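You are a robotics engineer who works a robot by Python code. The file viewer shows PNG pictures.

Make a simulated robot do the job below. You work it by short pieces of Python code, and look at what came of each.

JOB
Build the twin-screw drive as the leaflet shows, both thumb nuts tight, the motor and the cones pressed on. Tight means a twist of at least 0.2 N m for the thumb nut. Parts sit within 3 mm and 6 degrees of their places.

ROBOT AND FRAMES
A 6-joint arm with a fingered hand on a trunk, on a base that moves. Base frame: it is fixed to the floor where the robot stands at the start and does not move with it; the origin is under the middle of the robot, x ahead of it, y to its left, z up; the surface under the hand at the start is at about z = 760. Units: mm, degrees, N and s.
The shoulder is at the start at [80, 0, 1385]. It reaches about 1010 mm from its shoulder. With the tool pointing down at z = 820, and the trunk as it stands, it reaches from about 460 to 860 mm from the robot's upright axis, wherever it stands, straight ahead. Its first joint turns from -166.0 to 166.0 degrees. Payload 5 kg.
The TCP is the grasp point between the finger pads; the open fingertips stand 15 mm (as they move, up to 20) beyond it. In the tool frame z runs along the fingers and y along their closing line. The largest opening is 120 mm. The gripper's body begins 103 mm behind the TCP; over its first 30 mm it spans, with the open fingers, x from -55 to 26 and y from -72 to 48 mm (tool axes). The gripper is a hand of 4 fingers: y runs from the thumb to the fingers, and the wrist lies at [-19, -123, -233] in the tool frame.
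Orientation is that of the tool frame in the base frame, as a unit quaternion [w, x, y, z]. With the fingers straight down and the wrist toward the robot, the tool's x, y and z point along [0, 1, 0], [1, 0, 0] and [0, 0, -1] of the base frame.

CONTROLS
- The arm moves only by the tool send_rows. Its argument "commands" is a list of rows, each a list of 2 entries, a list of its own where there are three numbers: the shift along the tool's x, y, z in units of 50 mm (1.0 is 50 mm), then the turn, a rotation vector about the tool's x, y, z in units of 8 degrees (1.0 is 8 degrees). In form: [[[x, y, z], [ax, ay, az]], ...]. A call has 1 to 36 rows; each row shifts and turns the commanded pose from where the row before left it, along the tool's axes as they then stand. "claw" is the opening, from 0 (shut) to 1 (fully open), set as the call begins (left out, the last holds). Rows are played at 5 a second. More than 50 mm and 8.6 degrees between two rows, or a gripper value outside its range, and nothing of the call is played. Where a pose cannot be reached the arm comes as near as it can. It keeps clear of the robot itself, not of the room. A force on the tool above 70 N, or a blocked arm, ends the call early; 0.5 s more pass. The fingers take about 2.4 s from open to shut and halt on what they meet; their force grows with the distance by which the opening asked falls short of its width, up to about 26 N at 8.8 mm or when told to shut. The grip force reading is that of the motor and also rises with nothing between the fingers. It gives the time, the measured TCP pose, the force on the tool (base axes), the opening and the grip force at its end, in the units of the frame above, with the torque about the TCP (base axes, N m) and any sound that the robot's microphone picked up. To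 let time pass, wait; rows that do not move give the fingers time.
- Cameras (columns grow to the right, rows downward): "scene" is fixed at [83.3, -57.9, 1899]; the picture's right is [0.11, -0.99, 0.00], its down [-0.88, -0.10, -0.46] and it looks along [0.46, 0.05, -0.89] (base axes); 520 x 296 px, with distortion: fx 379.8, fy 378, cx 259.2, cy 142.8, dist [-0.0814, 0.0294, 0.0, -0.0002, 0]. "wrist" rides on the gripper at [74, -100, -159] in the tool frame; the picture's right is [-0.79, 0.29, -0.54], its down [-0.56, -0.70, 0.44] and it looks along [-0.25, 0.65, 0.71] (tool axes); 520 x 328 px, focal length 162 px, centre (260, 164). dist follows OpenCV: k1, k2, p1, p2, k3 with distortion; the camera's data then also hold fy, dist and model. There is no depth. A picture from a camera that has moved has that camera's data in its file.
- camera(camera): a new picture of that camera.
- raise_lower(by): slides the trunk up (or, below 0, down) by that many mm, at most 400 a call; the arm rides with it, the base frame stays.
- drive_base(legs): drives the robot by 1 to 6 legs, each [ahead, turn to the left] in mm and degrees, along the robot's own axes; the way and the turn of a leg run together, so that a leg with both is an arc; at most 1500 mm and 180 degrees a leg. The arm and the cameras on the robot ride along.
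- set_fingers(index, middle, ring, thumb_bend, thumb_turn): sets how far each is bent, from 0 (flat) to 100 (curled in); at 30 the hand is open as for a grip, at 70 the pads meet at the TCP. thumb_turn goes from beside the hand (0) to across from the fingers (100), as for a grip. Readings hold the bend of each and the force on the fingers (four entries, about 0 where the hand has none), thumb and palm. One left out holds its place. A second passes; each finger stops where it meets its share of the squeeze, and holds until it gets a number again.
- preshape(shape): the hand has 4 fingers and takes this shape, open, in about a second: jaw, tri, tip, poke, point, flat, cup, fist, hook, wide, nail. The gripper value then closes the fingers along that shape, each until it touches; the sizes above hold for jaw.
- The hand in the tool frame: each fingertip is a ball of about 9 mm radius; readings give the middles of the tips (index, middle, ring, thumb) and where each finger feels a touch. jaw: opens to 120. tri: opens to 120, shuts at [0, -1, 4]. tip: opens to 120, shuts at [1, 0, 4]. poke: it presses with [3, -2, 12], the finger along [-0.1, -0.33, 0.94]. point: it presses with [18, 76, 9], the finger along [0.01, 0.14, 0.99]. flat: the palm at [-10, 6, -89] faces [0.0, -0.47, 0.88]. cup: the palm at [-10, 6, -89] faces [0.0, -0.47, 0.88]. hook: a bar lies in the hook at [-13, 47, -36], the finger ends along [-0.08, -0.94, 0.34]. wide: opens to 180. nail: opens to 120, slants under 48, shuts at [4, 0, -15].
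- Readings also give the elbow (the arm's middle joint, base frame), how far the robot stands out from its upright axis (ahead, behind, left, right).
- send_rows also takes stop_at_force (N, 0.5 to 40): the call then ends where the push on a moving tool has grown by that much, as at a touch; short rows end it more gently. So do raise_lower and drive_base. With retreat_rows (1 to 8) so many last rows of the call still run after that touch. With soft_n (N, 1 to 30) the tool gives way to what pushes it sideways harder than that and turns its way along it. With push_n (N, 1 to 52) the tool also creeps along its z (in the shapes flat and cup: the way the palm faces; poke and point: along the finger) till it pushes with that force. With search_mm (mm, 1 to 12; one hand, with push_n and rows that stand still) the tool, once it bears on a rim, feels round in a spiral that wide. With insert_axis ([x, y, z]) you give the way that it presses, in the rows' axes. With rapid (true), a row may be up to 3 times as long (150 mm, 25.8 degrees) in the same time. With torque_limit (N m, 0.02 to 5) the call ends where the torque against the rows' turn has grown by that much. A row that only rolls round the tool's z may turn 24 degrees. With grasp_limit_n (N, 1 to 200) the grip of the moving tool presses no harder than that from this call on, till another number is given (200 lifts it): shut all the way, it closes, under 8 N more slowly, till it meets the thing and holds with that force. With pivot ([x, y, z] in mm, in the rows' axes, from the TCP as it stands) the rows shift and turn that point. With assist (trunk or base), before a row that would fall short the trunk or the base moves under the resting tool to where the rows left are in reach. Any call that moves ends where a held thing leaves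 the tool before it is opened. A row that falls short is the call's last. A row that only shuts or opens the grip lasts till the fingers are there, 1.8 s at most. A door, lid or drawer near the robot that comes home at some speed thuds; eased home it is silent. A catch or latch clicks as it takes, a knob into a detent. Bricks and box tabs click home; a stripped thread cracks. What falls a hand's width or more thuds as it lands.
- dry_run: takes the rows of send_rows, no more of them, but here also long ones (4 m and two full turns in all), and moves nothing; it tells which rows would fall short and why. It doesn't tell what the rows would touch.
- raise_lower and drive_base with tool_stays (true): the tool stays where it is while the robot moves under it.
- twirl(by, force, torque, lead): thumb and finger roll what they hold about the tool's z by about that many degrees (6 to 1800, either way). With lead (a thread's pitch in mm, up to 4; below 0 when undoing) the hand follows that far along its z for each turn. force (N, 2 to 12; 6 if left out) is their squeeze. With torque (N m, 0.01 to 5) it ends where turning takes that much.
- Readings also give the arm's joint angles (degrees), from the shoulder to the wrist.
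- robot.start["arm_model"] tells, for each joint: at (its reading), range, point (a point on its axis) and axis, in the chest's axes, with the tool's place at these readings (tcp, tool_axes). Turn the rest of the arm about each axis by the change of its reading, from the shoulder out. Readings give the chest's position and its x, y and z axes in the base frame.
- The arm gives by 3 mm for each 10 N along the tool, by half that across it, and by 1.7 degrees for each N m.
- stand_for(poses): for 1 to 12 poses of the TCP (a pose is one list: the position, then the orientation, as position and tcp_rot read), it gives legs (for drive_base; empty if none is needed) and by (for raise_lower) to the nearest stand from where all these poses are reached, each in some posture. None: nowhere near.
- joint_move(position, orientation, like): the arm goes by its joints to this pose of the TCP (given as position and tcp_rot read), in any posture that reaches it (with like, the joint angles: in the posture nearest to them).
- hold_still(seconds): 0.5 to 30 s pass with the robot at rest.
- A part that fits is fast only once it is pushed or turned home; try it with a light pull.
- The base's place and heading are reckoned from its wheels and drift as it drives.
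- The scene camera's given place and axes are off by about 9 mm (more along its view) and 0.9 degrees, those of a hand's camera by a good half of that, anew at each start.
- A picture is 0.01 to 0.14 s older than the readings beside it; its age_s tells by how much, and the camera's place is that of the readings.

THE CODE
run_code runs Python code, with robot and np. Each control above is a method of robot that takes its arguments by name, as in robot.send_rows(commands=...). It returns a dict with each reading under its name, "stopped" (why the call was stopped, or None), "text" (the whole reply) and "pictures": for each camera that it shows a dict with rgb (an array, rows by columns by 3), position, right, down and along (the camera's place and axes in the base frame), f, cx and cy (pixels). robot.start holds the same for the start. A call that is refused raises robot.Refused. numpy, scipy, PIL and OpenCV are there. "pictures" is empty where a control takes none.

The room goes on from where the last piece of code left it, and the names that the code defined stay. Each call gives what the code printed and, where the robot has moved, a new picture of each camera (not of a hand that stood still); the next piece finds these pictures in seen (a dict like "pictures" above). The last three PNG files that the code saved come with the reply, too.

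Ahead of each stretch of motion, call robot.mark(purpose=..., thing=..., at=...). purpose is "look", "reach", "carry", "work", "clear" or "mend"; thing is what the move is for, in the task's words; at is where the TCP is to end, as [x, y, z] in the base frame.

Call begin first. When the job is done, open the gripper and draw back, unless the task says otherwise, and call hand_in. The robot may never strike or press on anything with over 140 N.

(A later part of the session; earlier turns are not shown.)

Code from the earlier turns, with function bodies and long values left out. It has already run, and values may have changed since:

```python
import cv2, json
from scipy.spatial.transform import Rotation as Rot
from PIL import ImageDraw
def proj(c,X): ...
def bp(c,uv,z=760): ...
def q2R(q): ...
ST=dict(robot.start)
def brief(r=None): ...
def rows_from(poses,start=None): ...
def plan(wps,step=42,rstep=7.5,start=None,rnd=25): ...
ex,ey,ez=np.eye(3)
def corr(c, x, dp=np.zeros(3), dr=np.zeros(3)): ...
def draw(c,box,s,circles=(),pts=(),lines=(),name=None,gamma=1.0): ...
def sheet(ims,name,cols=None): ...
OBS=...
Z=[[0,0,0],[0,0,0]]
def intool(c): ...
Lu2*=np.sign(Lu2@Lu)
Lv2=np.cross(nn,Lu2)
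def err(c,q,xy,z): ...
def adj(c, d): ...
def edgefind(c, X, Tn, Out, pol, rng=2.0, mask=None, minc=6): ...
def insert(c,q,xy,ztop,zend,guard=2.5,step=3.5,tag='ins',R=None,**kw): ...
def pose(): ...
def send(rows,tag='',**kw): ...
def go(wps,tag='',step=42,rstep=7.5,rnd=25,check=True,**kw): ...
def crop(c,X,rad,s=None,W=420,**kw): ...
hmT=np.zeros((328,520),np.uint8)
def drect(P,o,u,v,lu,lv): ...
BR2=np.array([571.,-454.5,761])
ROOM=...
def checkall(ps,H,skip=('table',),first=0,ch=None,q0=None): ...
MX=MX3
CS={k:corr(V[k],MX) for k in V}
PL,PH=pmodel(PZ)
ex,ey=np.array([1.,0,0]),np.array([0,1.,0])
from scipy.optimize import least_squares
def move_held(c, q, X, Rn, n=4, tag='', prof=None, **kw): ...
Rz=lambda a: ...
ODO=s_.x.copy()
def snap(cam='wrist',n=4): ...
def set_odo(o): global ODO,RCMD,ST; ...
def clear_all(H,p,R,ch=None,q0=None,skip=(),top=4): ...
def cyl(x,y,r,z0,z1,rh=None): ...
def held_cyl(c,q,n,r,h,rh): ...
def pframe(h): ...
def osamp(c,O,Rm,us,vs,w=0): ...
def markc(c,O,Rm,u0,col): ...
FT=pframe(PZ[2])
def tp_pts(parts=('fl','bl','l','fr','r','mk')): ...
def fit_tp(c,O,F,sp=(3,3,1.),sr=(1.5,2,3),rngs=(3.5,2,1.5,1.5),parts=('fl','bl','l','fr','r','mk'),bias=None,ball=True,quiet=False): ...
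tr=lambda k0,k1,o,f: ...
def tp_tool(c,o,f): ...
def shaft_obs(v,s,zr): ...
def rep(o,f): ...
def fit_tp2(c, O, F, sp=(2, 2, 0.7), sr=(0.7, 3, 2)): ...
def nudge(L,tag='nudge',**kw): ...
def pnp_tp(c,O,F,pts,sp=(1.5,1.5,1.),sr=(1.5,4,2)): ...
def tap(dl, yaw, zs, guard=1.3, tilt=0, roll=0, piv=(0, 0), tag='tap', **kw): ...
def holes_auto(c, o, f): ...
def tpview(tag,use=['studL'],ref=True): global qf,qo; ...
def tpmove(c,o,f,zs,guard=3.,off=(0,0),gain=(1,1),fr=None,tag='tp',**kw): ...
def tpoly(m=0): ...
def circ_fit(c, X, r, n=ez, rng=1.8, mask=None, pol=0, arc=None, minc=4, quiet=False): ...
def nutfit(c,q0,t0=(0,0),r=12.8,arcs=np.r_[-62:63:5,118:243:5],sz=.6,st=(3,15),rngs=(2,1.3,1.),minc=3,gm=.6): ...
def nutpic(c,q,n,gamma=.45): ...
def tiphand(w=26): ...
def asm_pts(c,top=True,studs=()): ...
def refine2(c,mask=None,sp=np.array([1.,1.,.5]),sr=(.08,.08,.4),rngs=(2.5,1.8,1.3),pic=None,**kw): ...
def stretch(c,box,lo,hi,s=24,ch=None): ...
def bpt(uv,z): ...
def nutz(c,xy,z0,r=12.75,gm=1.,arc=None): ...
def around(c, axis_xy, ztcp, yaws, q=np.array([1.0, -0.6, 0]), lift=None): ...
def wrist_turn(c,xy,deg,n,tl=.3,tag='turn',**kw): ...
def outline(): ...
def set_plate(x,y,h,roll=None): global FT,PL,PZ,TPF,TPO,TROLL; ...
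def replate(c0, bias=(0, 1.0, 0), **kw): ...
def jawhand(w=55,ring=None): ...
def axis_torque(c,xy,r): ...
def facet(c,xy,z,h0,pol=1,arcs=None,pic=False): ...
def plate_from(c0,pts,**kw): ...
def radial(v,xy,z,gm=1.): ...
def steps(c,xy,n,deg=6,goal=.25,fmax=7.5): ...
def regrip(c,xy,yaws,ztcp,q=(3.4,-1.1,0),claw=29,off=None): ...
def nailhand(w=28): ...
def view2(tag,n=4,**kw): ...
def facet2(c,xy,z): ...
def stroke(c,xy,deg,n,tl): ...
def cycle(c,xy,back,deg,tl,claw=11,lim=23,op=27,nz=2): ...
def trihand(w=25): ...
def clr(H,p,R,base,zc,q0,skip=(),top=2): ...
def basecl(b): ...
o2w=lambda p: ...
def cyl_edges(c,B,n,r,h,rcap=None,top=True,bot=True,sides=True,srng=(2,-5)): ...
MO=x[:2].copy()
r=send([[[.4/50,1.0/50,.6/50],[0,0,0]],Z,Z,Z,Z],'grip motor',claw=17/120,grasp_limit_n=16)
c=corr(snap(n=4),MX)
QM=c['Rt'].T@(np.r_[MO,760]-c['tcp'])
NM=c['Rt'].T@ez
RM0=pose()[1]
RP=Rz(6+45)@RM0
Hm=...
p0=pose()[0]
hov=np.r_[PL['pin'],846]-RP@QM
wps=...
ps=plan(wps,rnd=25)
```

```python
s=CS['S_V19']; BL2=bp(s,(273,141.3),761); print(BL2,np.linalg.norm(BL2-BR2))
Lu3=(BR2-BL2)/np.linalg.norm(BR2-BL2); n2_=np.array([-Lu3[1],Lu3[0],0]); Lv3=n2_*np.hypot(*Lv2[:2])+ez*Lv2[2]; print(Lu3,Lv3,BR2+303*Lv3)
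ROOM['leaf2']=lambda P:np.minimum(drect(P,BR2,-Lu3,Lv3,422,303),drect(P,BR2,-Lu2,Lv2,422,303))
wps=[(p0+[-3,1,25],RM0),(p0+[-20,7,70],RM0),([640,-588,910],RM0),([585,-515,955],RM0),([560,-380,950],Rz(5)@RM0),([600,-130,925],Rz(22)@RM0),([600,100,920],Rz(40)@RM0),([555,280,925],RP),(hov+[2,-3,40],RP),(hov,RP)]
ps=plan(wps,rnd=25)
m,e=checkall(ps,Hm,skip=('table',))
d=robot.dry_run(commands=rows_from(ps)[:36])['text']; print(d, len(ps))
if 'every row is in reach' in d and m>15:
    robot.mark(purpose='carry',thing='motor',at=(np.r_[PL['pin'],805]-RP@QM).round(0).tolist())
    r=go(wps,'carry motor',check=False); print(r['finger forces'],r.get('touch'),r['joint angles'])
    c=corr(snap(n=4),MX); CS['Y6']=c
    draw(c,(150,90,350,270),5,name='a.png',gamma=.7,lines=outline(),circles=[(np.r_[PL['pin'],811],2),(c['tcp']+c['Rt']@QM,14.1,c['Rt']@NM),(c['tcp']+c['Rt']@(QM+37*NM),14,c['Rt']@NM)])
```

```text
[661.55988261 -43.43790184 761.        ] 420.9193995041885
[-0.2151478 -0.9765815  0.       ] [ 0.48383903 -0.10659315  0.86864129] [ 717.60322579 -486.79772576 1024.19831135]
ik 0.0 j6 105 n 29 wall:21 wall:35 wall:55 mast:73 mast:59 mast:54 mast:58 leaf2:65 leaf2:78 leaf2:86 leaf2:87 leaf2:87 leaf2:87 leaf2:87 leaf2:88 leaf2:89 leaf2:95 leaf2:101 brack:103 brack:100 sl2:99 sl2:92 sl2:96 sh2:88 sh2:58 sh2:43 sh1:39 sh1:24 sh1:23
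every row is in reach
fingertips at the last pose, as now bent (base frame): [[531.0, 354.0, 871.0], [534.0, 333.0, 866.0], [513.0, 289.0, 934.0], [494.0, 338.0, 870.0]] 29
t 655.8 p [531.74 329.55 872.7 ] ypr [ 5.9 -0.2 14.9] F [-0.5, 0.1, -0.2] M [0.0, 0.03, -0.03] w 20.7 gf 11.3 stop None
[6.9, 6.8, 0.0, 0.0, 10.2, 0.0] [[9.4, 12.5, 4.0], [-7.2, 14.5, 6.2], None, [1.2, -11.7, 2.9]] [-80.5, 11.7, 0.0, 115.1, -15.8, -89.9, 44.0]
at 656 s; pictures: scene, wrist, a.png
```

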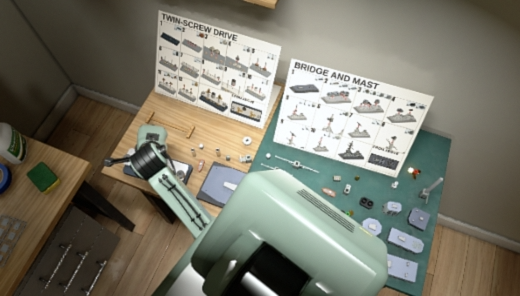

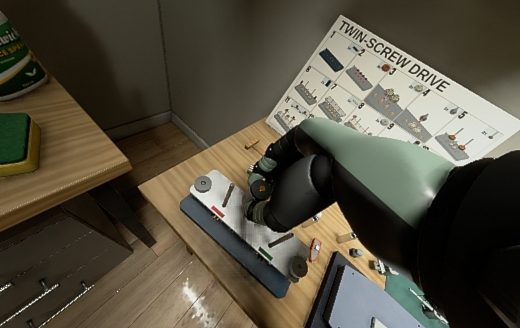

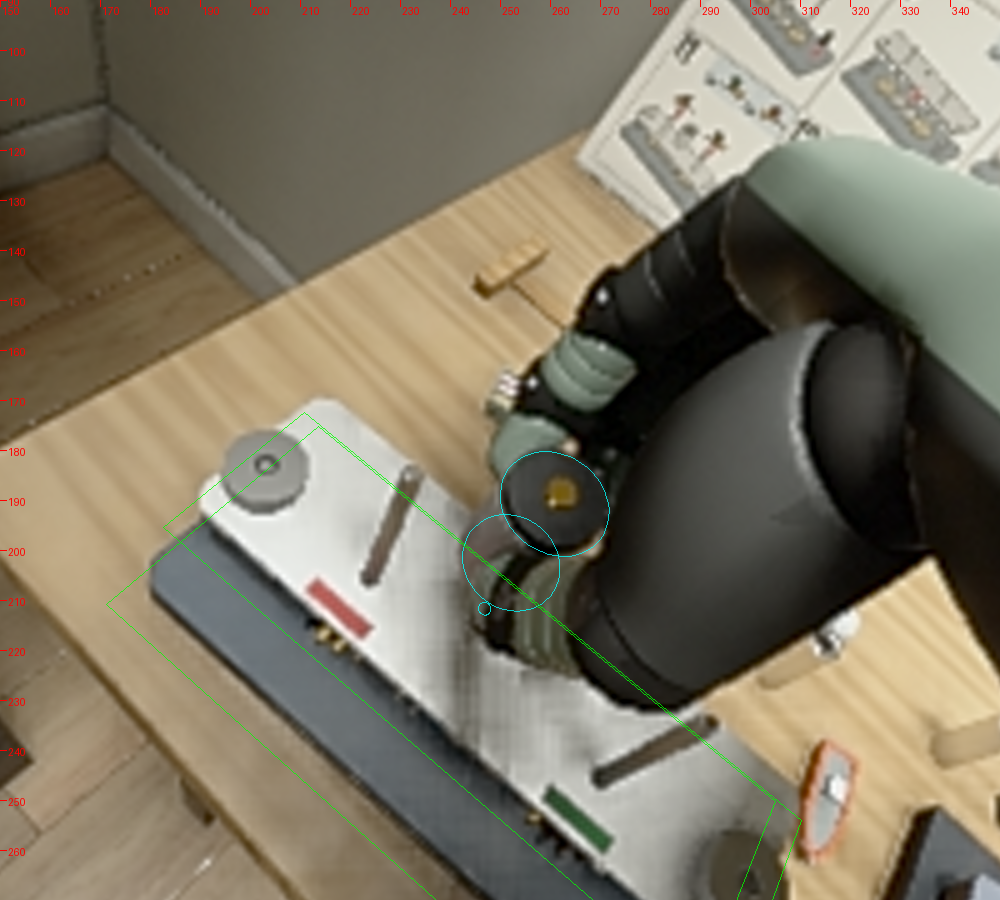

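```python
def reg(c,pts,**kw):
    f=lambda d:np.r_[np.concatenate([proj(adj(c,np.r_[d[:2],0,0,0,d[2]]),X)-u for X,u in pts]),d[2]/3]
    s=least_squares(f,[0,0,0]); print(s.x.round(2),s.fun.round(1)); c1=adj(c,np.r_[s.x[:2],0,0,0,s.x[2]])
    return refine2(c1,sp=np.array([3,3,.7]),sr=(.1,.1,1.5),rngs=(3,2,1.5,1.3),**kw)
k=reg(c,[(np.r_[PL['studL'],816],(203,183)),(np.r_[PL['shL'],805],(224,205.5)),(np.r_[PL['shR'],805],(270,245.5)),(np.r_[PL['shL'],874.4],(232,184.5)),(np.r_[PL['shR'],874.4],(291.5,234.5))],pic='b.png')
print(k['tcp']-c['tcp'],Rot.from_matrix(k['Rt']@c['Rt'].T).as_rotvec(degrees=True))
draw(k,(170,150,330,300),6,name='a.png',gamma=.8,lines=outline(),circles=[(np.r_[PL['pin'],811],2),(np.r_[PL['shL'],874.4],3),(np.r_[PL['shR'],874.4],3),(np.r_[PL['studL'],817.8],13),(np.r_[PL['studR'],817.8],13),(k['tcp']+k['Rt']@QM,14.1,k['Rt']@NM)])
```

```text
[-10.09  -0.44   1.11] [-0.3  0.3 -0.3 -0.2 -0.1  0.2  0.3 -0.3  0.3 -0.   0.4]
refine2 [-0.72  0.64  0.46  0.03  0.05 -0.21] 144 med px 0.18 sd [0.19 0.25 0.36]
[-10.80478728   0.19068996   0.45683897] [0.03217458 0.04900515 0.90796372]
at 656 s; pictures: b.png, a.png
```

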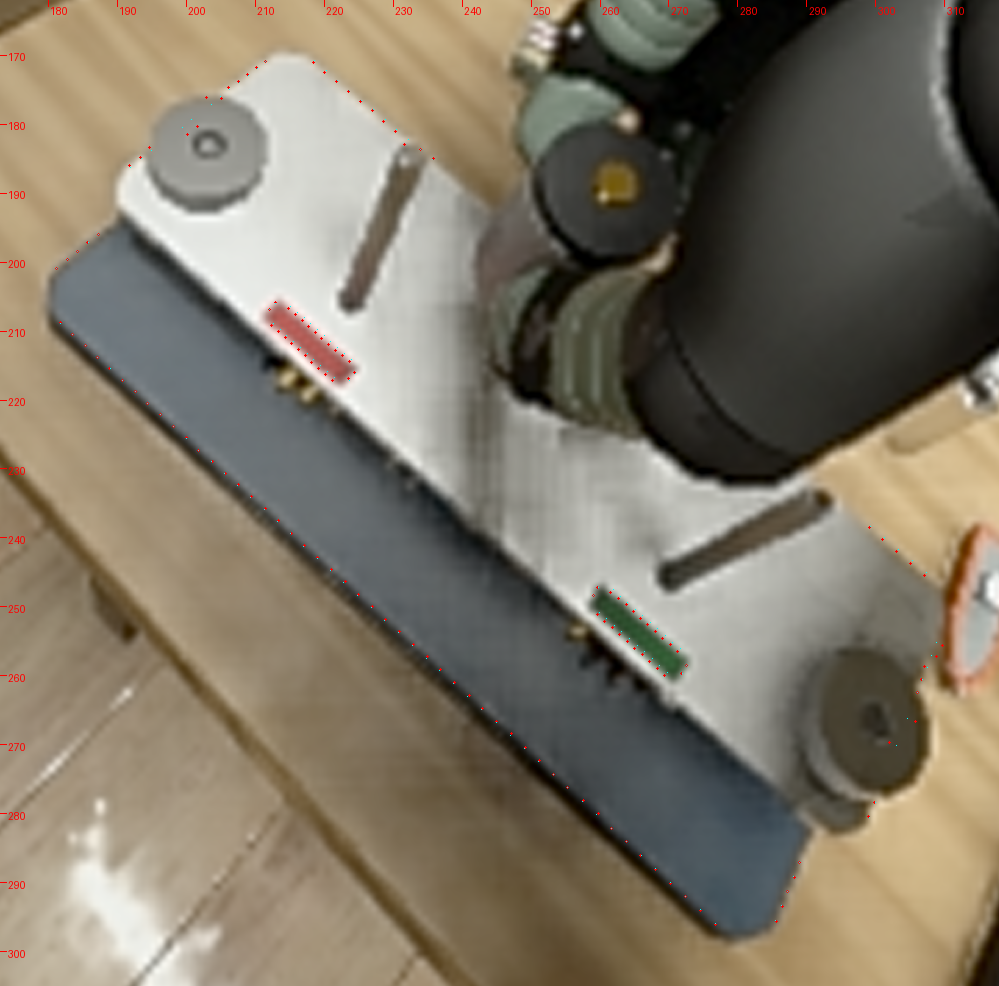

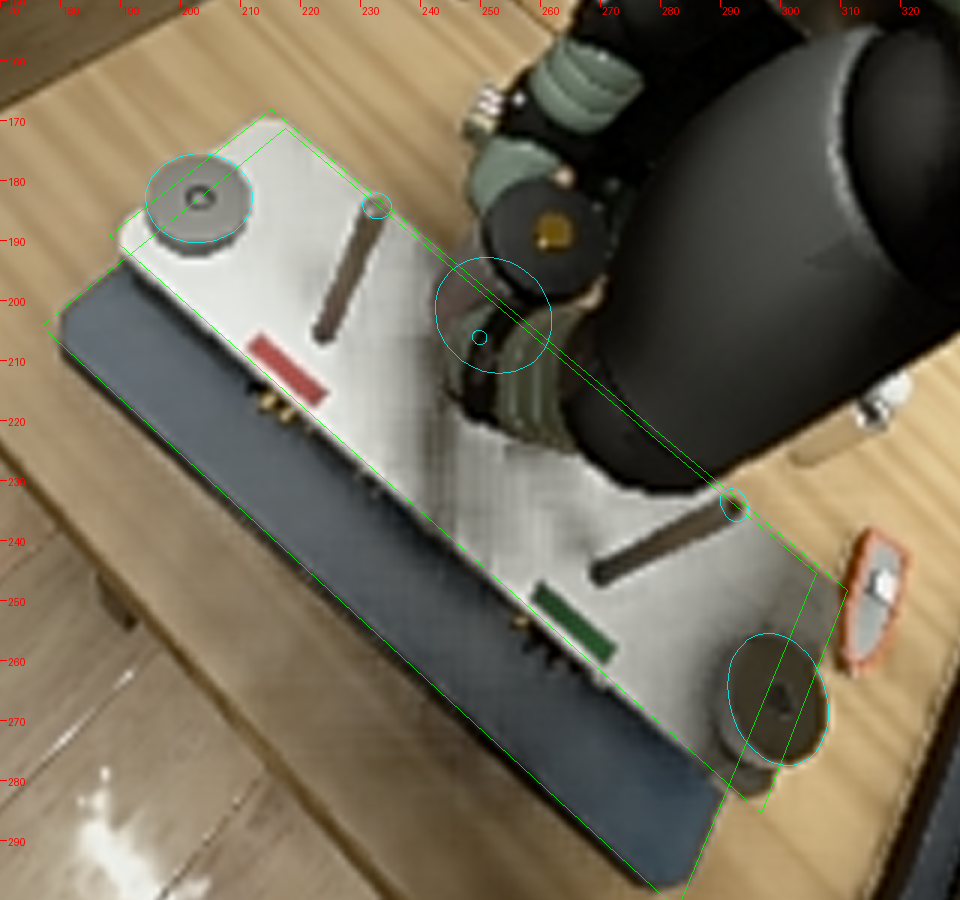

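```python
a_=.88; t_=c['tcp']*[1,1,0]; Onew=np.r_[(Rz(a_)@(np.r_[ODO[:2],0]-t_)+t_)[:2]+[-10.0,.2],ODO[2]+a_]; set_odo(Onew); RCMD=q2R(ST['tcp_rot']); print(ODO); brief()
c=view2('Y7',n=6)
ims=[]
L=[]
for k_,cc in CS.items():
    if k_[0] in 'VY' and k_ not in('V',) and 'dist' not in cc:
        u=proj(cc,np.r_[PL['pin'],811])
        if 0<u[0]<520 and 0<u[1]<328 and 'd' in cc: L.append((k_,round(np.linalg.norm(cc['position']-np.r_[PL['pin'],811])),u.round().tolist(),hmT[int(u[1]),int(u[0])]))
print(L)
for k_,*_ in L[:12]:
    ims.append(crop(CS[k_],np.r_[PL['pin'],808],8,W=300,gamma=1,circles=[(np.r_[PL['pin'],811],2,None,(0,255,255,120)),(np.r_[PL['pin'],805],2,None,(255,0,255,120))]))
sheet(ims,'a.png',4)
ct=intool(c); sheet([draw(intool(CS['Y5']),(236,172,278,214),16,gamma=.6,circles=[(QM,14.1,NM),(QM+37*NM,14,NM)]),draw(ct,(236,172,278,214),16,gamma=.6,circles=[(QM,14.1,NM),(QM+37*NM,14,NM)])],'b.png')
```

```text
[ 0.1529213  -0.25040299 -1.29394453]
t 655.8 p [521.74 329.76 872.7 ] ypr [ 6.8 -0.2 14.9] F [-0.5, 0.1, -0.2] M [0.0, 0.03, -0.03] w 20.7 gf 11.3 stop None
refine2 [-0.82  0.02  0.42  0.02  0.03  0.03] 144 med px 0.17 sd [0.17 0.23 0.36]
[('V5', 180, [188.0, 203.0], np.uint8(0)), ('V6', 171, [187.0, 199.0], np.uint8(0)), ('V7', 166, [188.0, 199.0], np.uint8(0)), ('V8', 173, [191.0, 176.0], np.uint8(0)), ('V9', 173, [191.0, 176.0], np.uint8(0)), ('V10', 164, [214.0, 251.0], np.uint8(0)), ('V11', 164, [215.0, 252.0], np.uint8(0)), ('V12', 165, [215.0, 252.0], np.uint8(0)), ('V13', 171, [188.0, 183.0], np.uint8(0)), ('V14', 170, [192.0, 183.0], np.uint8(0)), ('V15', 160, [196.0, 219.0], np.uint8(0)), ('V16', 170, [190.0, 182.0], np.uint8(0)), ('V17', 169, [190.0, 189.0], np.uint8(0)), ('V18', 164, [210.0, 247.0], np.uint8(0)), ('Y1', 351, [209.0, 202.0], np.uint8(0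)), ('Y7', 269, [250.0, 206.0], np.uint8(1))]
at 656 s; pictures: a.png, b.png
```

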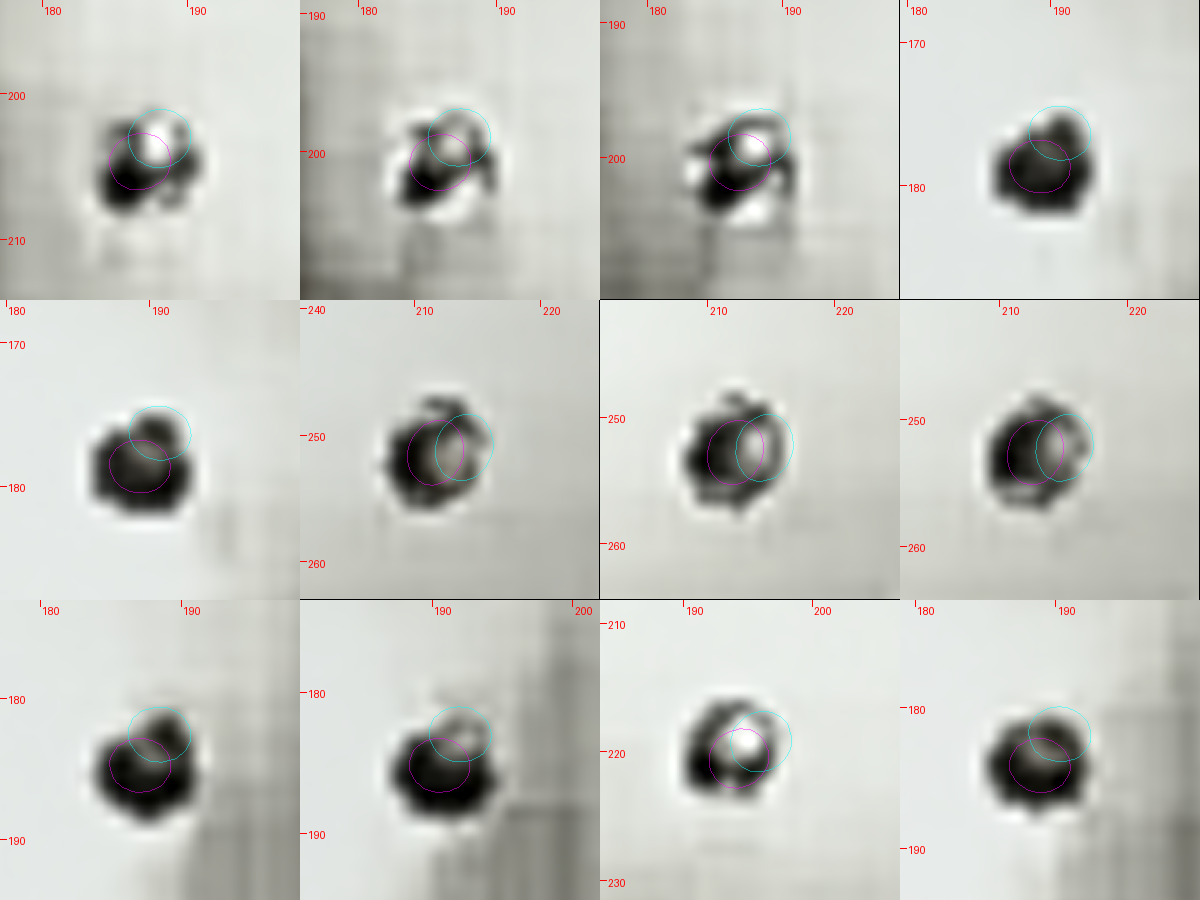

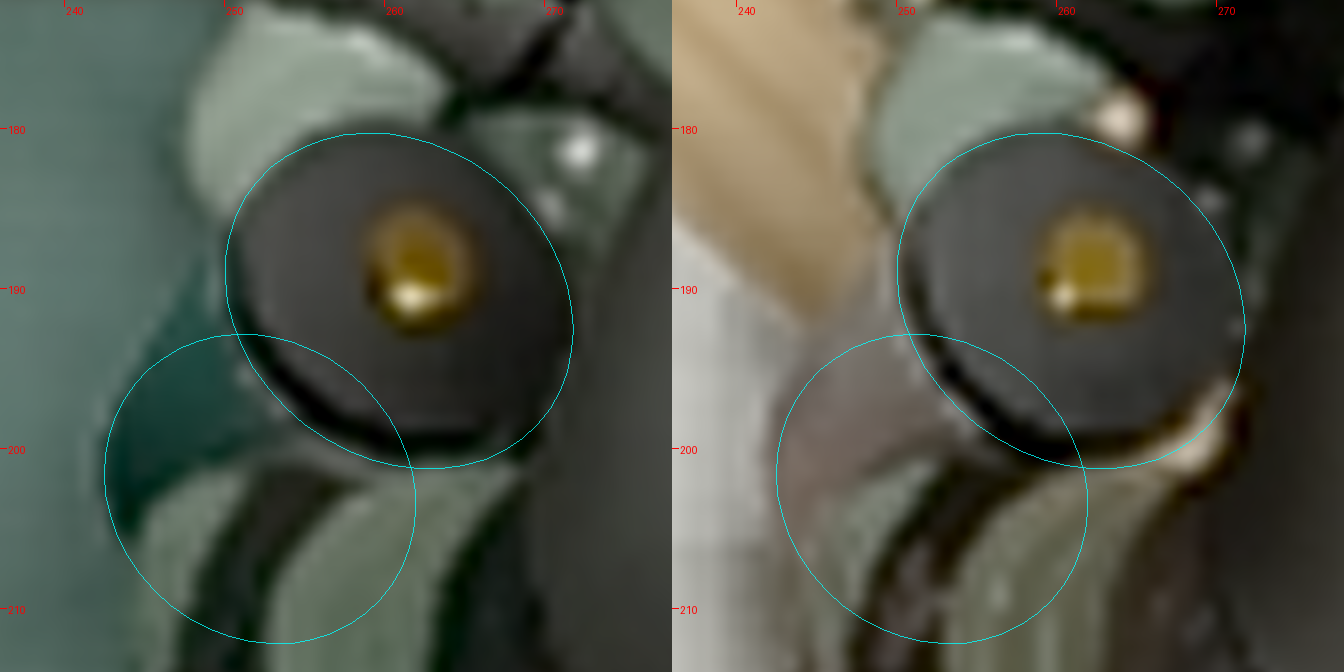

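```python
VV={}
for k_ in ('V10','V11','V12','V13','V14','V15','V16','V17','V18'):
    VV[k_]=refine2(CS[k_],sp=np.array([4,4,.7]),sr=(.08,.08,2),rngs=(3.5,2.5,1.8,1.3))
ims=[]
for k_,cc in VV.items():
    u=proj(cc,np.r_[PL['pin'],808]).round(); I=draw(cc,(u[0]-8,u[1]-8,u[0]+8,u[1]+8),24,circles=[(np.r_[PL['pin'],810],2,None,(0,255,255,150)),(np.r_[PL['pin'],805],3.25,None,(255,0,255,150))],pts=[np.r_[PL['pin'],810]]); ImageDraw.Draw(I).text((5,360),k_+str(u-8),fill=(255,0,0)); ims.append(I)
sheet(ims,'a.png',3)
```

```text
refine2 [ 0.   -0.01 -0.    0.01  0.04  0.  ] 185 med px 0.08 sd [0.1  0.14 0.21]
refine2 [ 0.02  0.   -0.04 -0.    0.04 -0.  ] 184 med px 0.09 sd [0.11 0.14 0.21]
refine2 [-0.02  0.01 -0.02 -0.   -0.03  0.01] 186 med px 0.1 sd [0.1  0.15 0.21]
refine2 [ 0.13  0.17  0.35  0.03  0.   -0.01] 139 med px 0.09 sd [0.16 0.21 0.28]
refine2 [ 0.15  0.14  0.31  0.03  0.   -0.02] 140 med px 0.08 sd [0.16 0.2  0.28]
refine2 [-0.01 -0.02 -0.06  0.04  0.05  0.  ] 160 med px 0.13 sd [0.14 0.22 0.23]
refine2 [ 0.04 -0.    0.07  0.02  0.   -0.01] 139 med px 0.07 sd [0.15 0.17 0.25]
refine2 [ 0.05  0.02  0.14  0.02 -0.   -0.01] 140 med px 0.09 sd [0.15 0.16 0.25]
refine2 [ 0.08 -0.02 -0.05  0.02  0.15 -0.  ] 187 med px 0.1 sd [0.11 0.15 0.21]
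at 656 s; pictures: a.png
```

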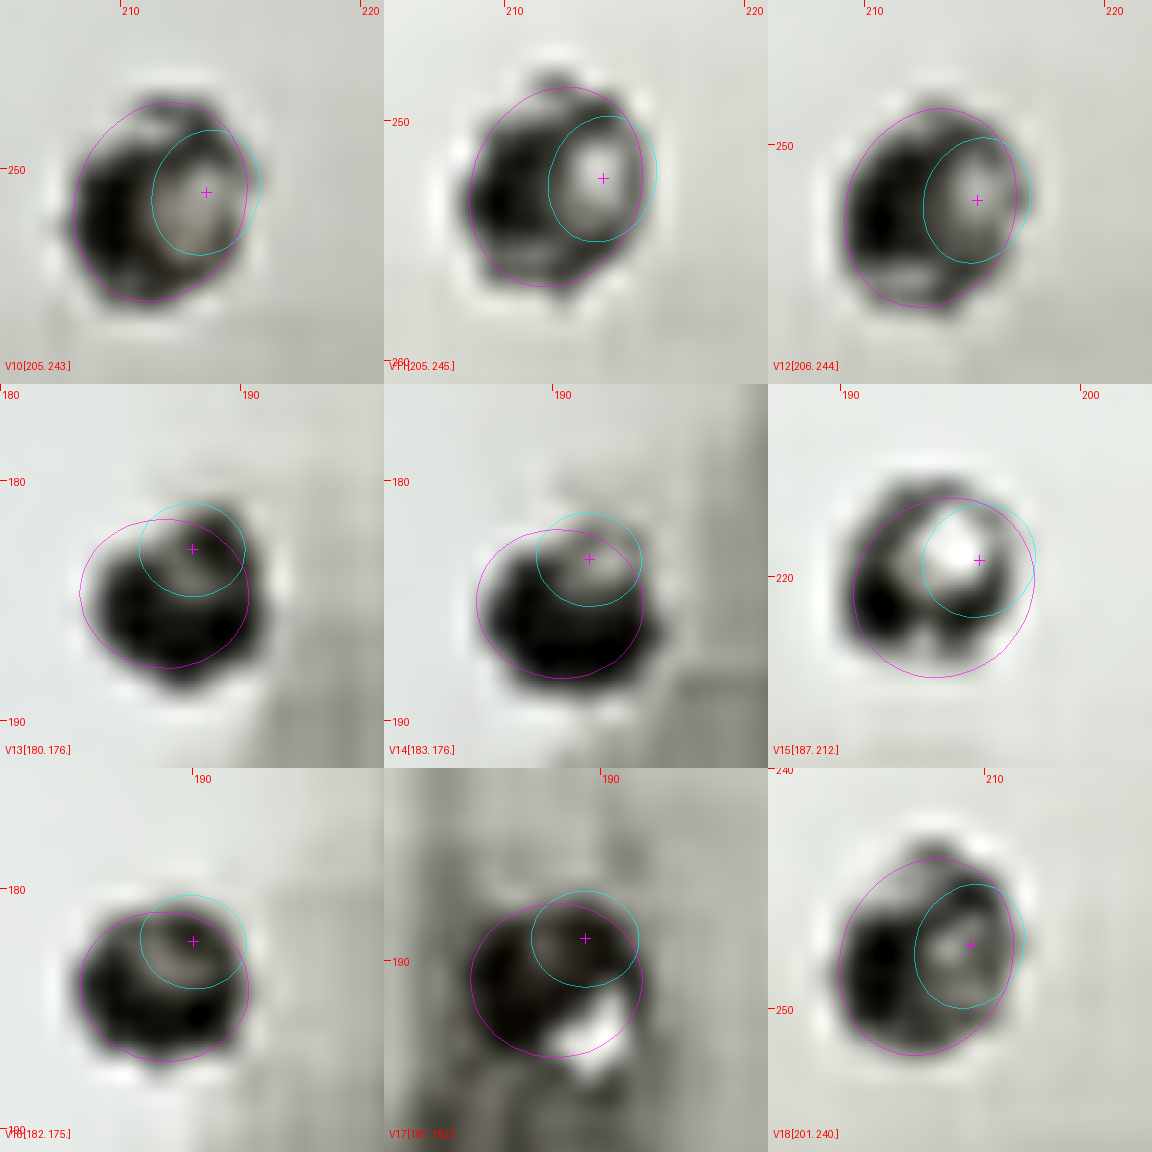

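```python
def fitmot(c,B,n,mask,r=14.1,h=37.,rc=14.,free=(0,1),prior=None,pic=None,box=None):
    a=np.cross(ey,n); a/=np.linalg.norm(a); b=np.cross(n,a); x=np.zeros(7); free=list(free)
    def geo(x):
        N=n+np.radians(x[2])*a+np.radians(x[3])*b; N/=np.linalg.norm(N); return B+x[0]*a+x[1]*b+x[4]*n,N,r+x[5],h+x[6]
    for rng in (1.5,1.1,1.):
        B1,N1,r1,h1=geo(x); X,T,O,K=cyl_edges(c,B1,N1,r1,h1,rc+x[5]); u,nn,ok=edgefind(c,X,T,O,0,rng=rng,mask=mask,minc=5); zz=(X-B1)@N1
        def f(y):
            xx=x.copy(); xx[free]=y; B2,N2,r2,h2=geo(xx); X2=X+B2-B1+np.outer(zz,N2-N1)+O*(r2-r1)+np.outer(K==0,N2)*(h2-h1)
            e=((proj(c,X2)-u)*nn).sum(1)[ok]/.3
            return np.r_[np.sign(e)*np.sqrt(np.log1p(e*e)),(xx/np.array(prior or [3,3,2,2,.5,.3,2]))[free]]
        s=least_squares(f,x[free]); x[free]=s.x
    B1,N1,r1,h1=geo(x); print('fit',x.round(2),[int((ok&(K==k)).sum()) for k in range(3)],'sd',np.sqrt(np.diag(np.linalg.inv(s.jac.T@s.jac))).round(2))
    box=box or (236,172,278,214); I=draw(c,box,16,gamma=.6,circles=[(B1,r1,N1),(B1+h1*N1,rc+x[5],N1)]); d=ImageDraw.Draw(I)
    for p_ in u[ok]: xx,yy=(p_-box[:2])*16; d.ellipse([xx-2,yy-2,xx+2,yy+2],fill=(255,0,0))
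    return B1,N1,I
m4=np.zeros((328,520),np.uint8); cv2.fillPoly(m4,[np.array([(244,211),(256,209),(266,205),(273,190),(290,190),(290,240),(236,240)])],1)
m5=np.zeros((328,520),np.uint8); cv2.fillPoly(m5,[np.array([(240,206),(246,201),(252,199),(266,202),(272,197),(273,190),(290,190),(290,240),(236,240)])],1)
B4,N4,I4=fitmot(CS['Y4'],np.r_[MO,760],ez,m4,free=(0,1,5,6)); print(B4)
B5,N5,I5=fitmot(CS['Y5'],np.r_[MO,760],ez,m5,free=(0,1,6)); print(B5,CS['Y5']['Rt'].T@(B5-CS['Y5']['tcp']))
B6,N6,I6=fitmot(intool(CS['Y5']),QM,NM,m5,free=(0,1,2,3)); print(B6,N6)
B7,N7,I7=fitmot(intool(c),QM,NM,m5,free=(0,1,2,3)); print(B7,N7)
sheet([I4,I5,I6,I7],'a.png',2)
```

```text
fit [ 0.05 -1.04  0.    0.    0.    0.04  0.7 ] [14, 10, 25] sd [0.14 0.2  0.09 0.48]
[ 695.46787774 -614.67152999  760.        ]
fit [ 0.64 -0.07  0.    0.    0.    0.    1.27] [18, 5, 15] sd [0.25 0.33 0.55]
[ 696.06117244 -613.70011725  760.        ] [-5.32128696  0.7295489  23.9797409 ]
fit [-0.52  0.4   0.8   2.09  0.    0.    0.  ] [19, 5, 12] sd [0.16 0.51 0.37 0.85]
[-5.20874424  0.62504338 24.00975551] [ 0.24343512  0.03642988 -0.96923279]
fit [-1.71  0.58  3.44  1.07  0.    0.    0.  ] [16, 6, 8] sd [0.17 0.46 0.4  0.76]
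[-4.06230212  0.8035867  24.3147564 ] [ 0.19867171  0.01859304 -0.97988971]
at 656 s; pictures: a.png
```

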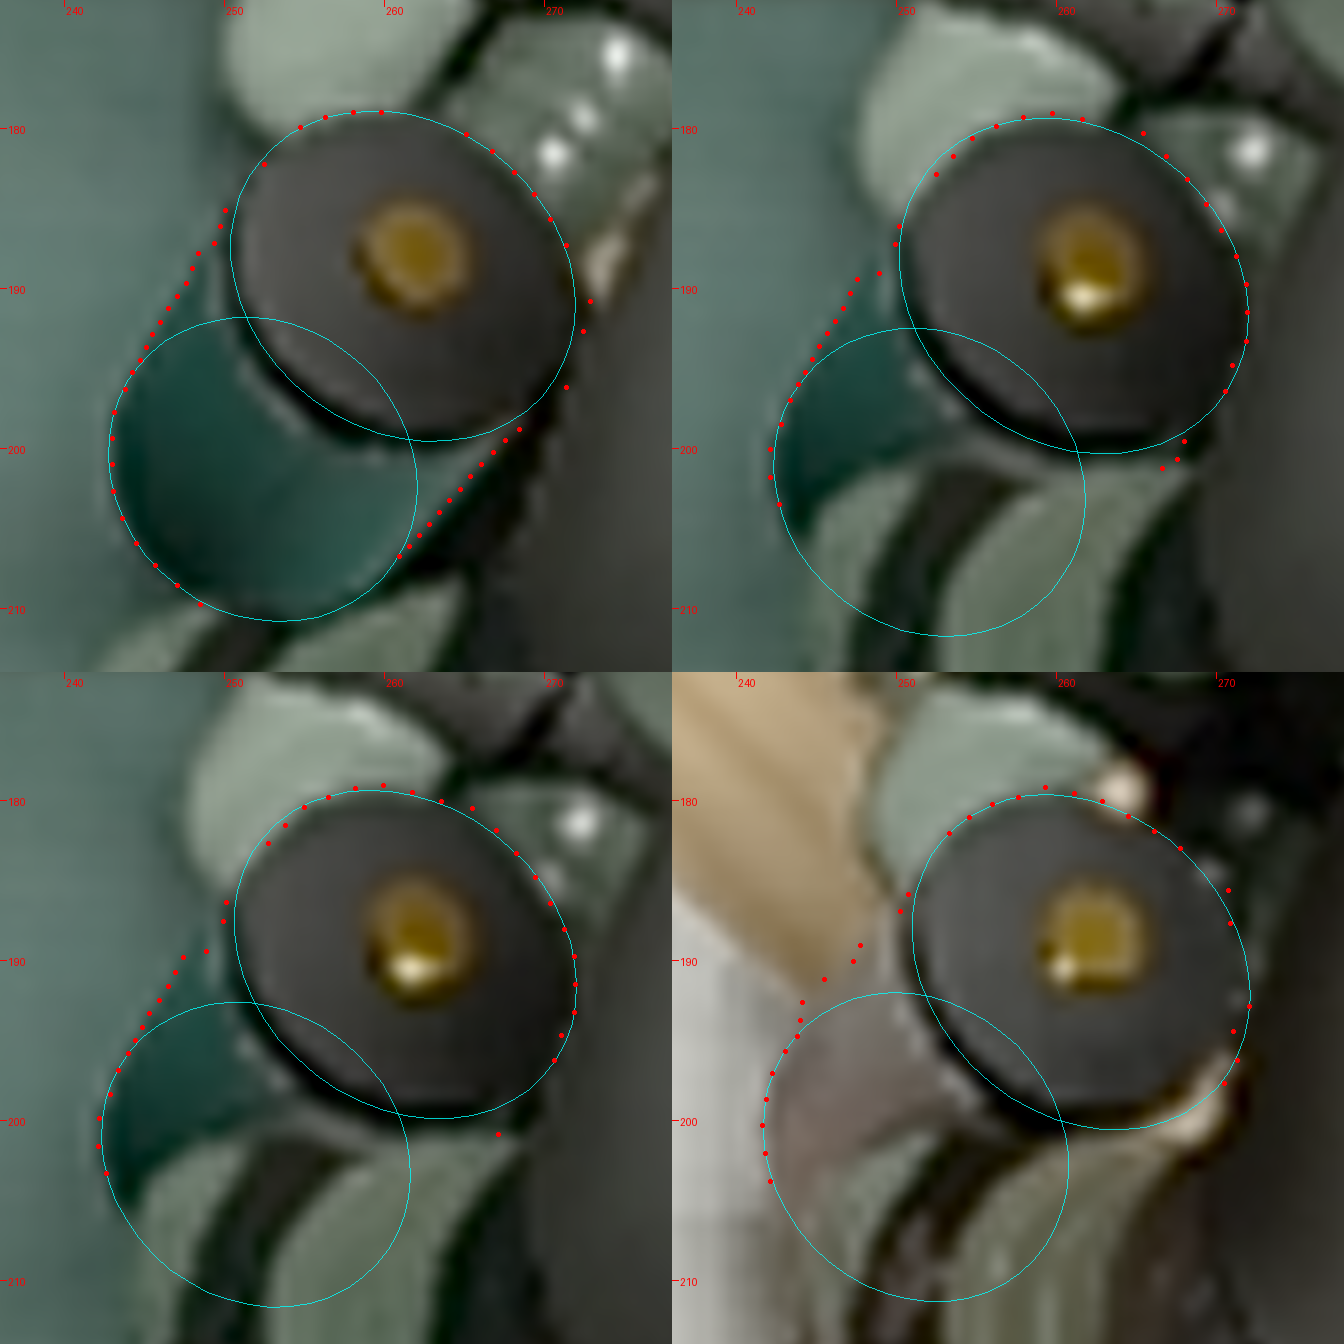

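```python
QM0,NM0=QM.copy(),NM.copy()
QM=np.array([-4.4,.7,24.2]); NM=np.array([.215,.012,-.976]); NM/=np.linalg.norm(NM)
def level(c,n):
    N=c['Rt']@n; ax=np.cross(N,ez); print('tilt',np.degrees(np.arcsin(np.linalg.norm(ax))).round(2),np.degrees(ax).round(2)); return Rot.from_rotvec(ax).as_matrix()@pose()[1]
Rn=level(c,NM)
r=move_held(c,QM,np.r_[PL['pin'],816],Rn,tag='hover motor',prof=[(.45,.2),(.85,.55),(1,.85),(1,1)]); print(r['finger forces'],r.get('touch'))
c=view2('Y8',n=8)
B7,N7,I7=fitmot(intool(c),QM,NM,m5,free=(0,1,2,3)); print(B7,N7)
sheet([draw(intool(c),(236,172,278,214),16,gamma=1),I7],'a.png')
print(err(c,B7,PL['pin'],810),err(c,QM,PL['pin'],810))
```

```text
tilt 2.67 [-2.49 -0.96  0.  ]
t 657.0 p [531.64 325.43 840.7 ] ypr [ 6.8 -0.8 12.6] F [-0.1, -0.6, -0.3] M [-0.03, -0.01, 0.01] w 21.1 gf 10.8 stop None
[5.6, 5.7, 0.1, 0.0, 8.5, 0.0] [[9.7, 12.4, 4.3], [-6.8, 12.8, 5.2], None, [1.5, -12.2, 2.9]]
refine2 [-0.22 -0.35  0.93  0.02  0.04  0.08] 149 med px 0.19 sd [0.13 0.19 0.3 ]
fit [-0.48 -0.14  0.94  0.46  0.    0.    0.  ] [15, 6, 13] sd [0.17 0.45 0.4  0.74]
[-3.93168343  0.56263987 24.30147515] [ 0.1990217   0.02000665 -0.97979084]
[-0.07865954  1.1270831  -6.71123475] [-0.27266419  1.58621698 -6.7101647 ]
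at 657 s; pictures: scene, wrist, a.png
```

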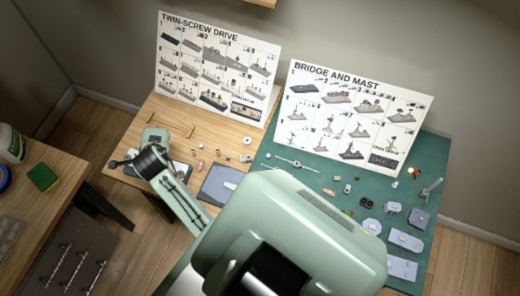

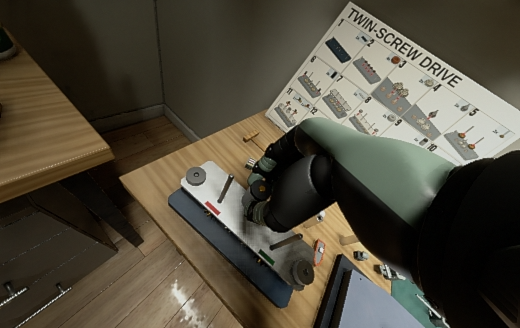

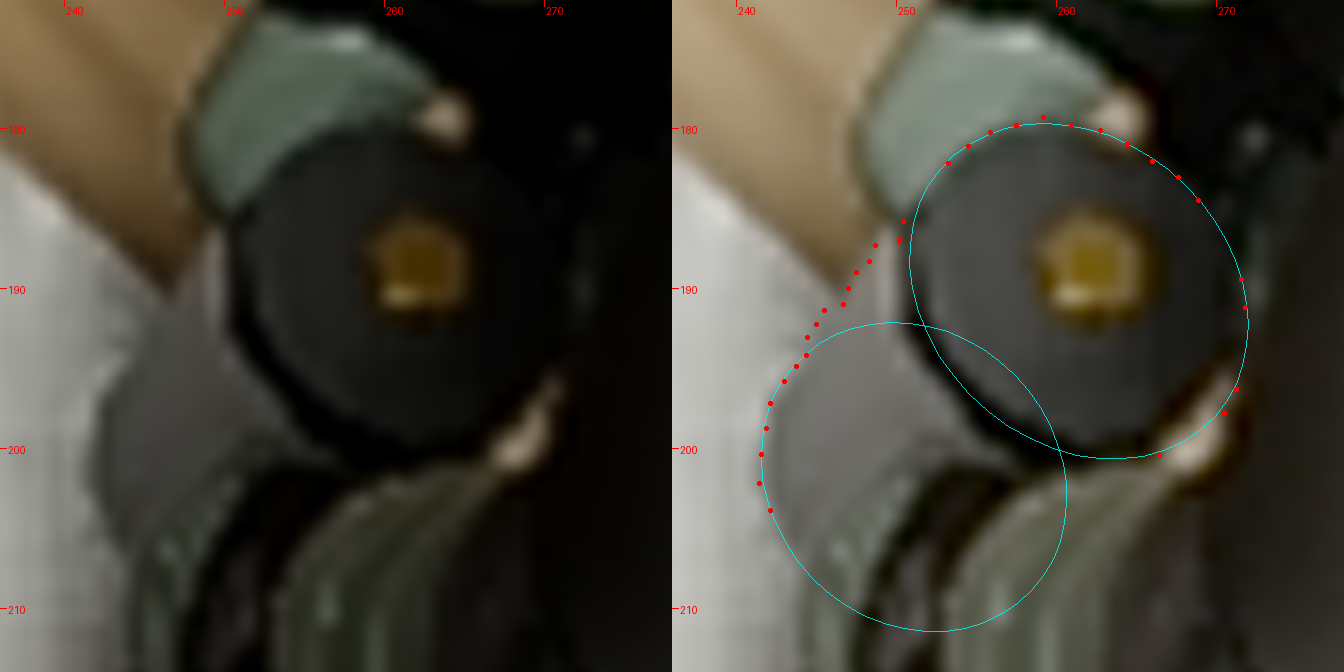

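```python
QM=np.array([-4.05,.6,24.3])
r=insert(c,QM,PL['pin'],810,804.5,guard=3,step=2.5,tag='motor on')
c=view2('Y9',n=8)
B7,N7,I7=fitmot(intool(c),QM,NM,m5,free=(0,1,2,3)); print(B7,N7)
print(err(c,B7,PL['pin'],805.1),err(c,QM,PL['pin'],805.1),'raw z',(pose()[0]+pose()[1]@QM)[2])
sheet([draw(intool(c),(236,172,278,214),16,gamma=1),I7],'a.png')
```

```text
offset [-0.13  1.24 -6.69]
t 658.8 p [531.07 326.64 830.6 ] ypr [ 6.8 -0.7 12.5] F [-2.6, -0.7, 0.4] M [-0.01, 0.06, 0.02] w 21.0 gf 10.6 stop stopped in row 5: the force on the tool changed by as much as was asked; the commanded pose now lies on the row's line, as far along as the tool got
[[8.9, 12.1, 4.1], [-6.7, 13.3, 4.9], None, [1.0, -13.3, 2.5]] [5.4, 5.0, 0.0, 0.0, 9.7, 0.1]
refine2 [-0.73  0.44  0.48  0.03  0.03  0.09] 147 med px 0.16 sd [0.12 0.18 0.28]
fit [ 0.19  0.14  0.68 -0.01  0.    0.    0.  ] [15, 6, 10] sd [0.15 0.46 0.37 0.76]
[-4.23761566  0.74381099 24.2604389 ] [ 0.20347087  0.01180433 -0.97900984]
[ 0.41330653 -0.11506879 -1.19880644] [ 0.57914423 -0.28810807 -1.1986817 ] raw z 806.0062228864474
at 659 s; pictures: scene, wrist, a.png
```

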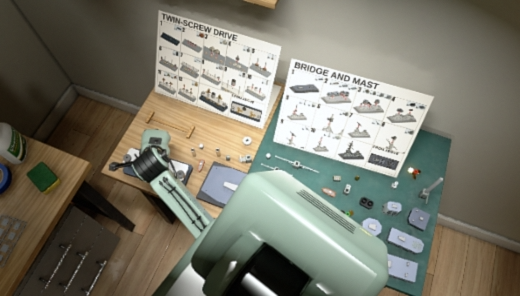

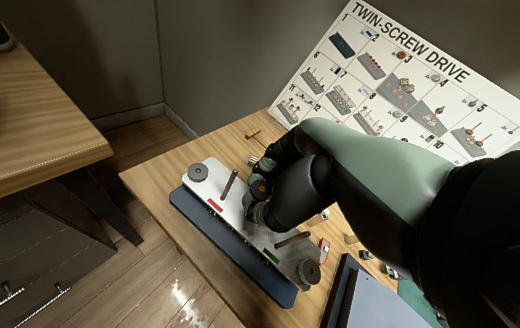

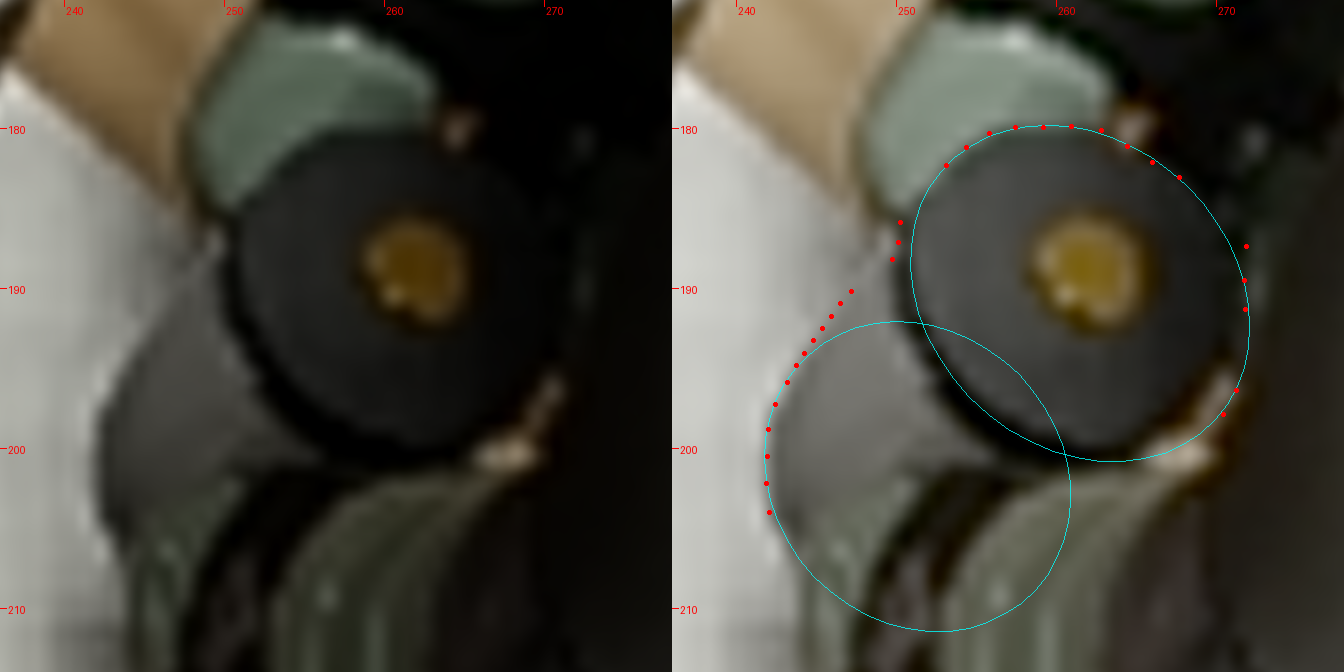

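```python
robot.mark(purpose='work',thing='motor',at=(pose()[0]-[0,0,1.5]).round(0).tolist())
pm,Rm=pose()
ps=[(pm+[-.3,0,0],Rm),(pm+[-.5,0,0],Rm)]+[(pm+[-.5,0,-z],Rm) for z in (.5,1.5,2.5,3.5,4.5,5.5,5.5,5.5)]
r=send(rows_from(ps),'press motor',claw=12/120,grasp_limit_n=22,stop_at_force=18); print(r['text'][-900:]); print(r['finger forces'],r.get('touch'))
c=view2('Y10',n=8)
B7,N7,I7=fitmot(intool(c),QM,NM,m5,free=(0,1,2,3,4),prior=[3,3,2,2,2,.3,2]); print(B7,N7)
print(err(c,QM,PL['pin'],805.1),'raw z',(pose()[0]+pose()[1]@QM)[2])
sheet([draw(intool(c),(236,172,278,214),16,gamma=1),I7],'a.png')
```

```text
t 661.0 p [531.48 326.93 830.3 ] ypr [ 6.9 -1.1 12.6] F [-3.6, -0.1, 8.8] M [0.0, 0.01, 0.08] w 19.0 gf 19.9 stop None
time: 661.0
position: [523.8, 339.1, 830.3]
tcp_rot: [-0.077, 0.65, 0.752, 0.079]
ft_force: [-3.6, -0.1, 8.8]
mean force: [-4.17, -0.15, 9.66]
moment: [0.0, 0.01, 0.08]
grip_width: 19.0
finger_force: 19.9
shape: tri
bend: [65.0, 65.0, 100.0, 63.0, 100.0]
finger forces: [9.9, 7.6, 0.1, 0.1, 20.8, 0.1]
fingertips: [[10.4, 17.6, 4.9], [-11.9, 17.3, 3.9], [-33.0, -4.5, -77.0], [0.2, -19.9, 2.9]]
touch: [[9.2, 11.6, 4.2], [-7.9, 12.0, 8.6], -, [1.3, -12.7, 2.5]]
joint angles: [-80.4, 10.2, 0.0, 109.3, -17.7, -83.6, 44.4]
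elbow: [213.4, 3.6, 916.4]
joints allow a turn about the tool's z of: [60.0, -150.0]
trunk travel left (down, up): [-590.0, 250.0]
robot x, y, heading: [77.2, -48.3, -28.2]
stands out: [296.0, 296.0, 594.0, 338.0]
chest position: [76.4, -47.5, 1311.6]
chest axes: [[0.8816, -0.4721, 0.0006], [0.4721, 0.8816, 0.0009], [-0.0009, -0.0005, 1.0]]
[9.9, 7.6, 0.1, 0.1, 20.8, 0.1] [[9.2, 11.6, 4.2], [-7.9, 12.0, 8.6], None, [1.3, -12.7, 2.5]]
refine2 [-1.23  0.11  0.31  0.03  0.03  0.07] 141 med px 0.18 sd [0.12 0.18 0.29]
fit [ 0.55 -0.54  0.46  0.79  0.43  0.    0.  ] [13, 5, 13] sd [0.21 1.   0.48 0.93 1.54]
[-4.49102571  0.06364238 23.75703353] [ 0.20719268  0.02573359 -0.97796164]
[ 0.17672694 -0.71500749 -1.06290795] raw z 805.7062228864473
at 661 s; pictures: scene, wrist, a.png
```

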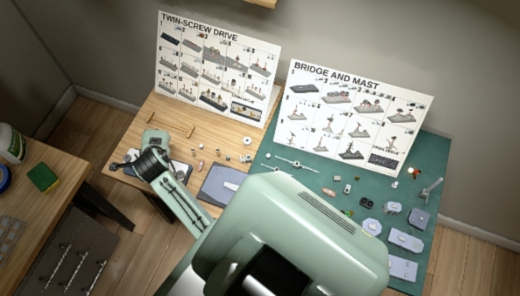

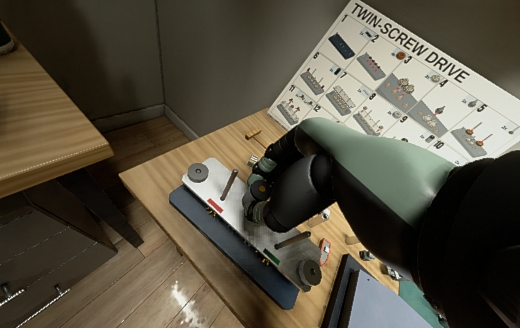

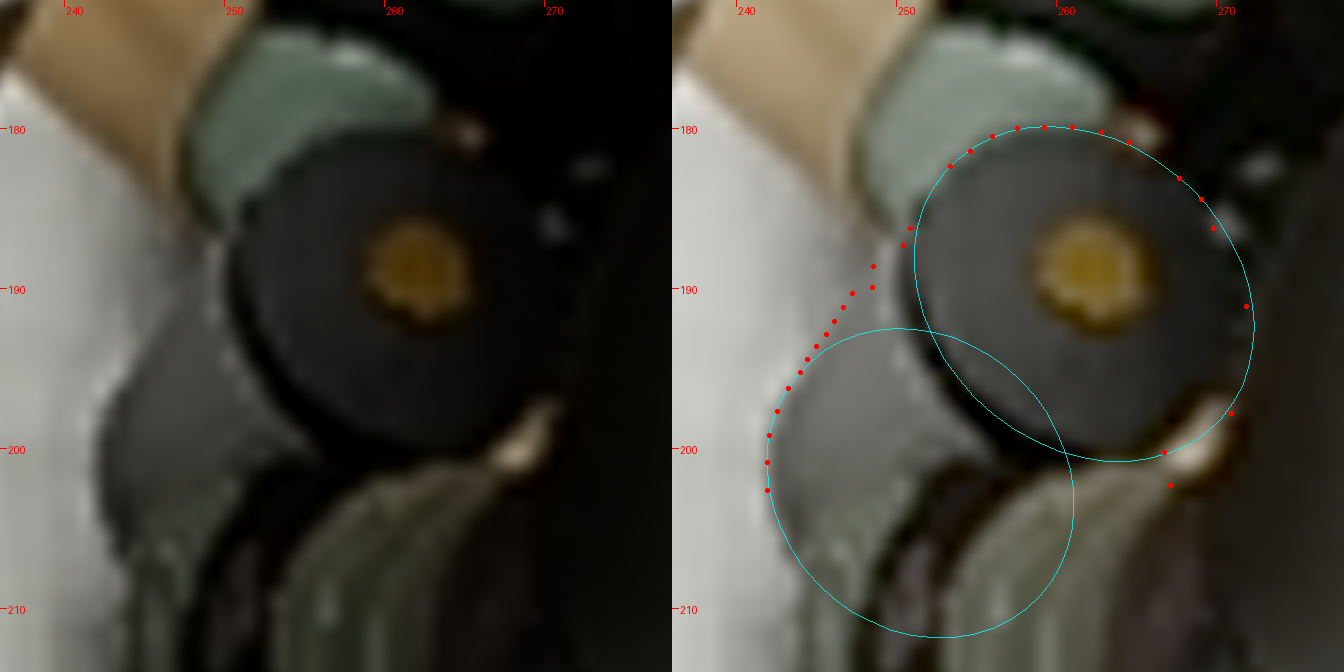

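```python
r=nudge([FT.T@np.array(d) for d in ([-.4,0,-.7],[-.8,0,-1.5],[-.8,0,-2.3],[-.8,0,-2.8],[-.8,0,-2.8],[-.8,0,-2.8])],'press more',stop_at_force=10)
print(r.get('touch'),r['fingertips'],[l for l in r['text'].split('\n') if 'sound' in l or 'click' in l],'raw z',(pose()[0]+pose()[1]@QM)[2])
```

```text
t 662.4 p [531.97 326.62 830.2 ] ypr [ 6.9 -1.3 12.7] F [-1.9, -1.5, 14.3] M [0.0, -0.07, 0.02] w 18.9 gf 20.3 stop None
[10.6, 9.2, 0.0, 0.0, 21.4, 0.1] ['mean force: [-1.94, -1.67, 14.54]']
[[8.8, 11.6, 3.3], [-8.1, 13.5, 8.5], None, [1.0, -13.1, 3.1]] [[10.4, 17.6, 4.9], [-11.9, 17.3, 3.9], [-33.0, -4.5, -77.0], [0.2, -19.9, 2.9]] [] raw z 805.6062228864474
at 662 s; pictures: scene, wrist
```

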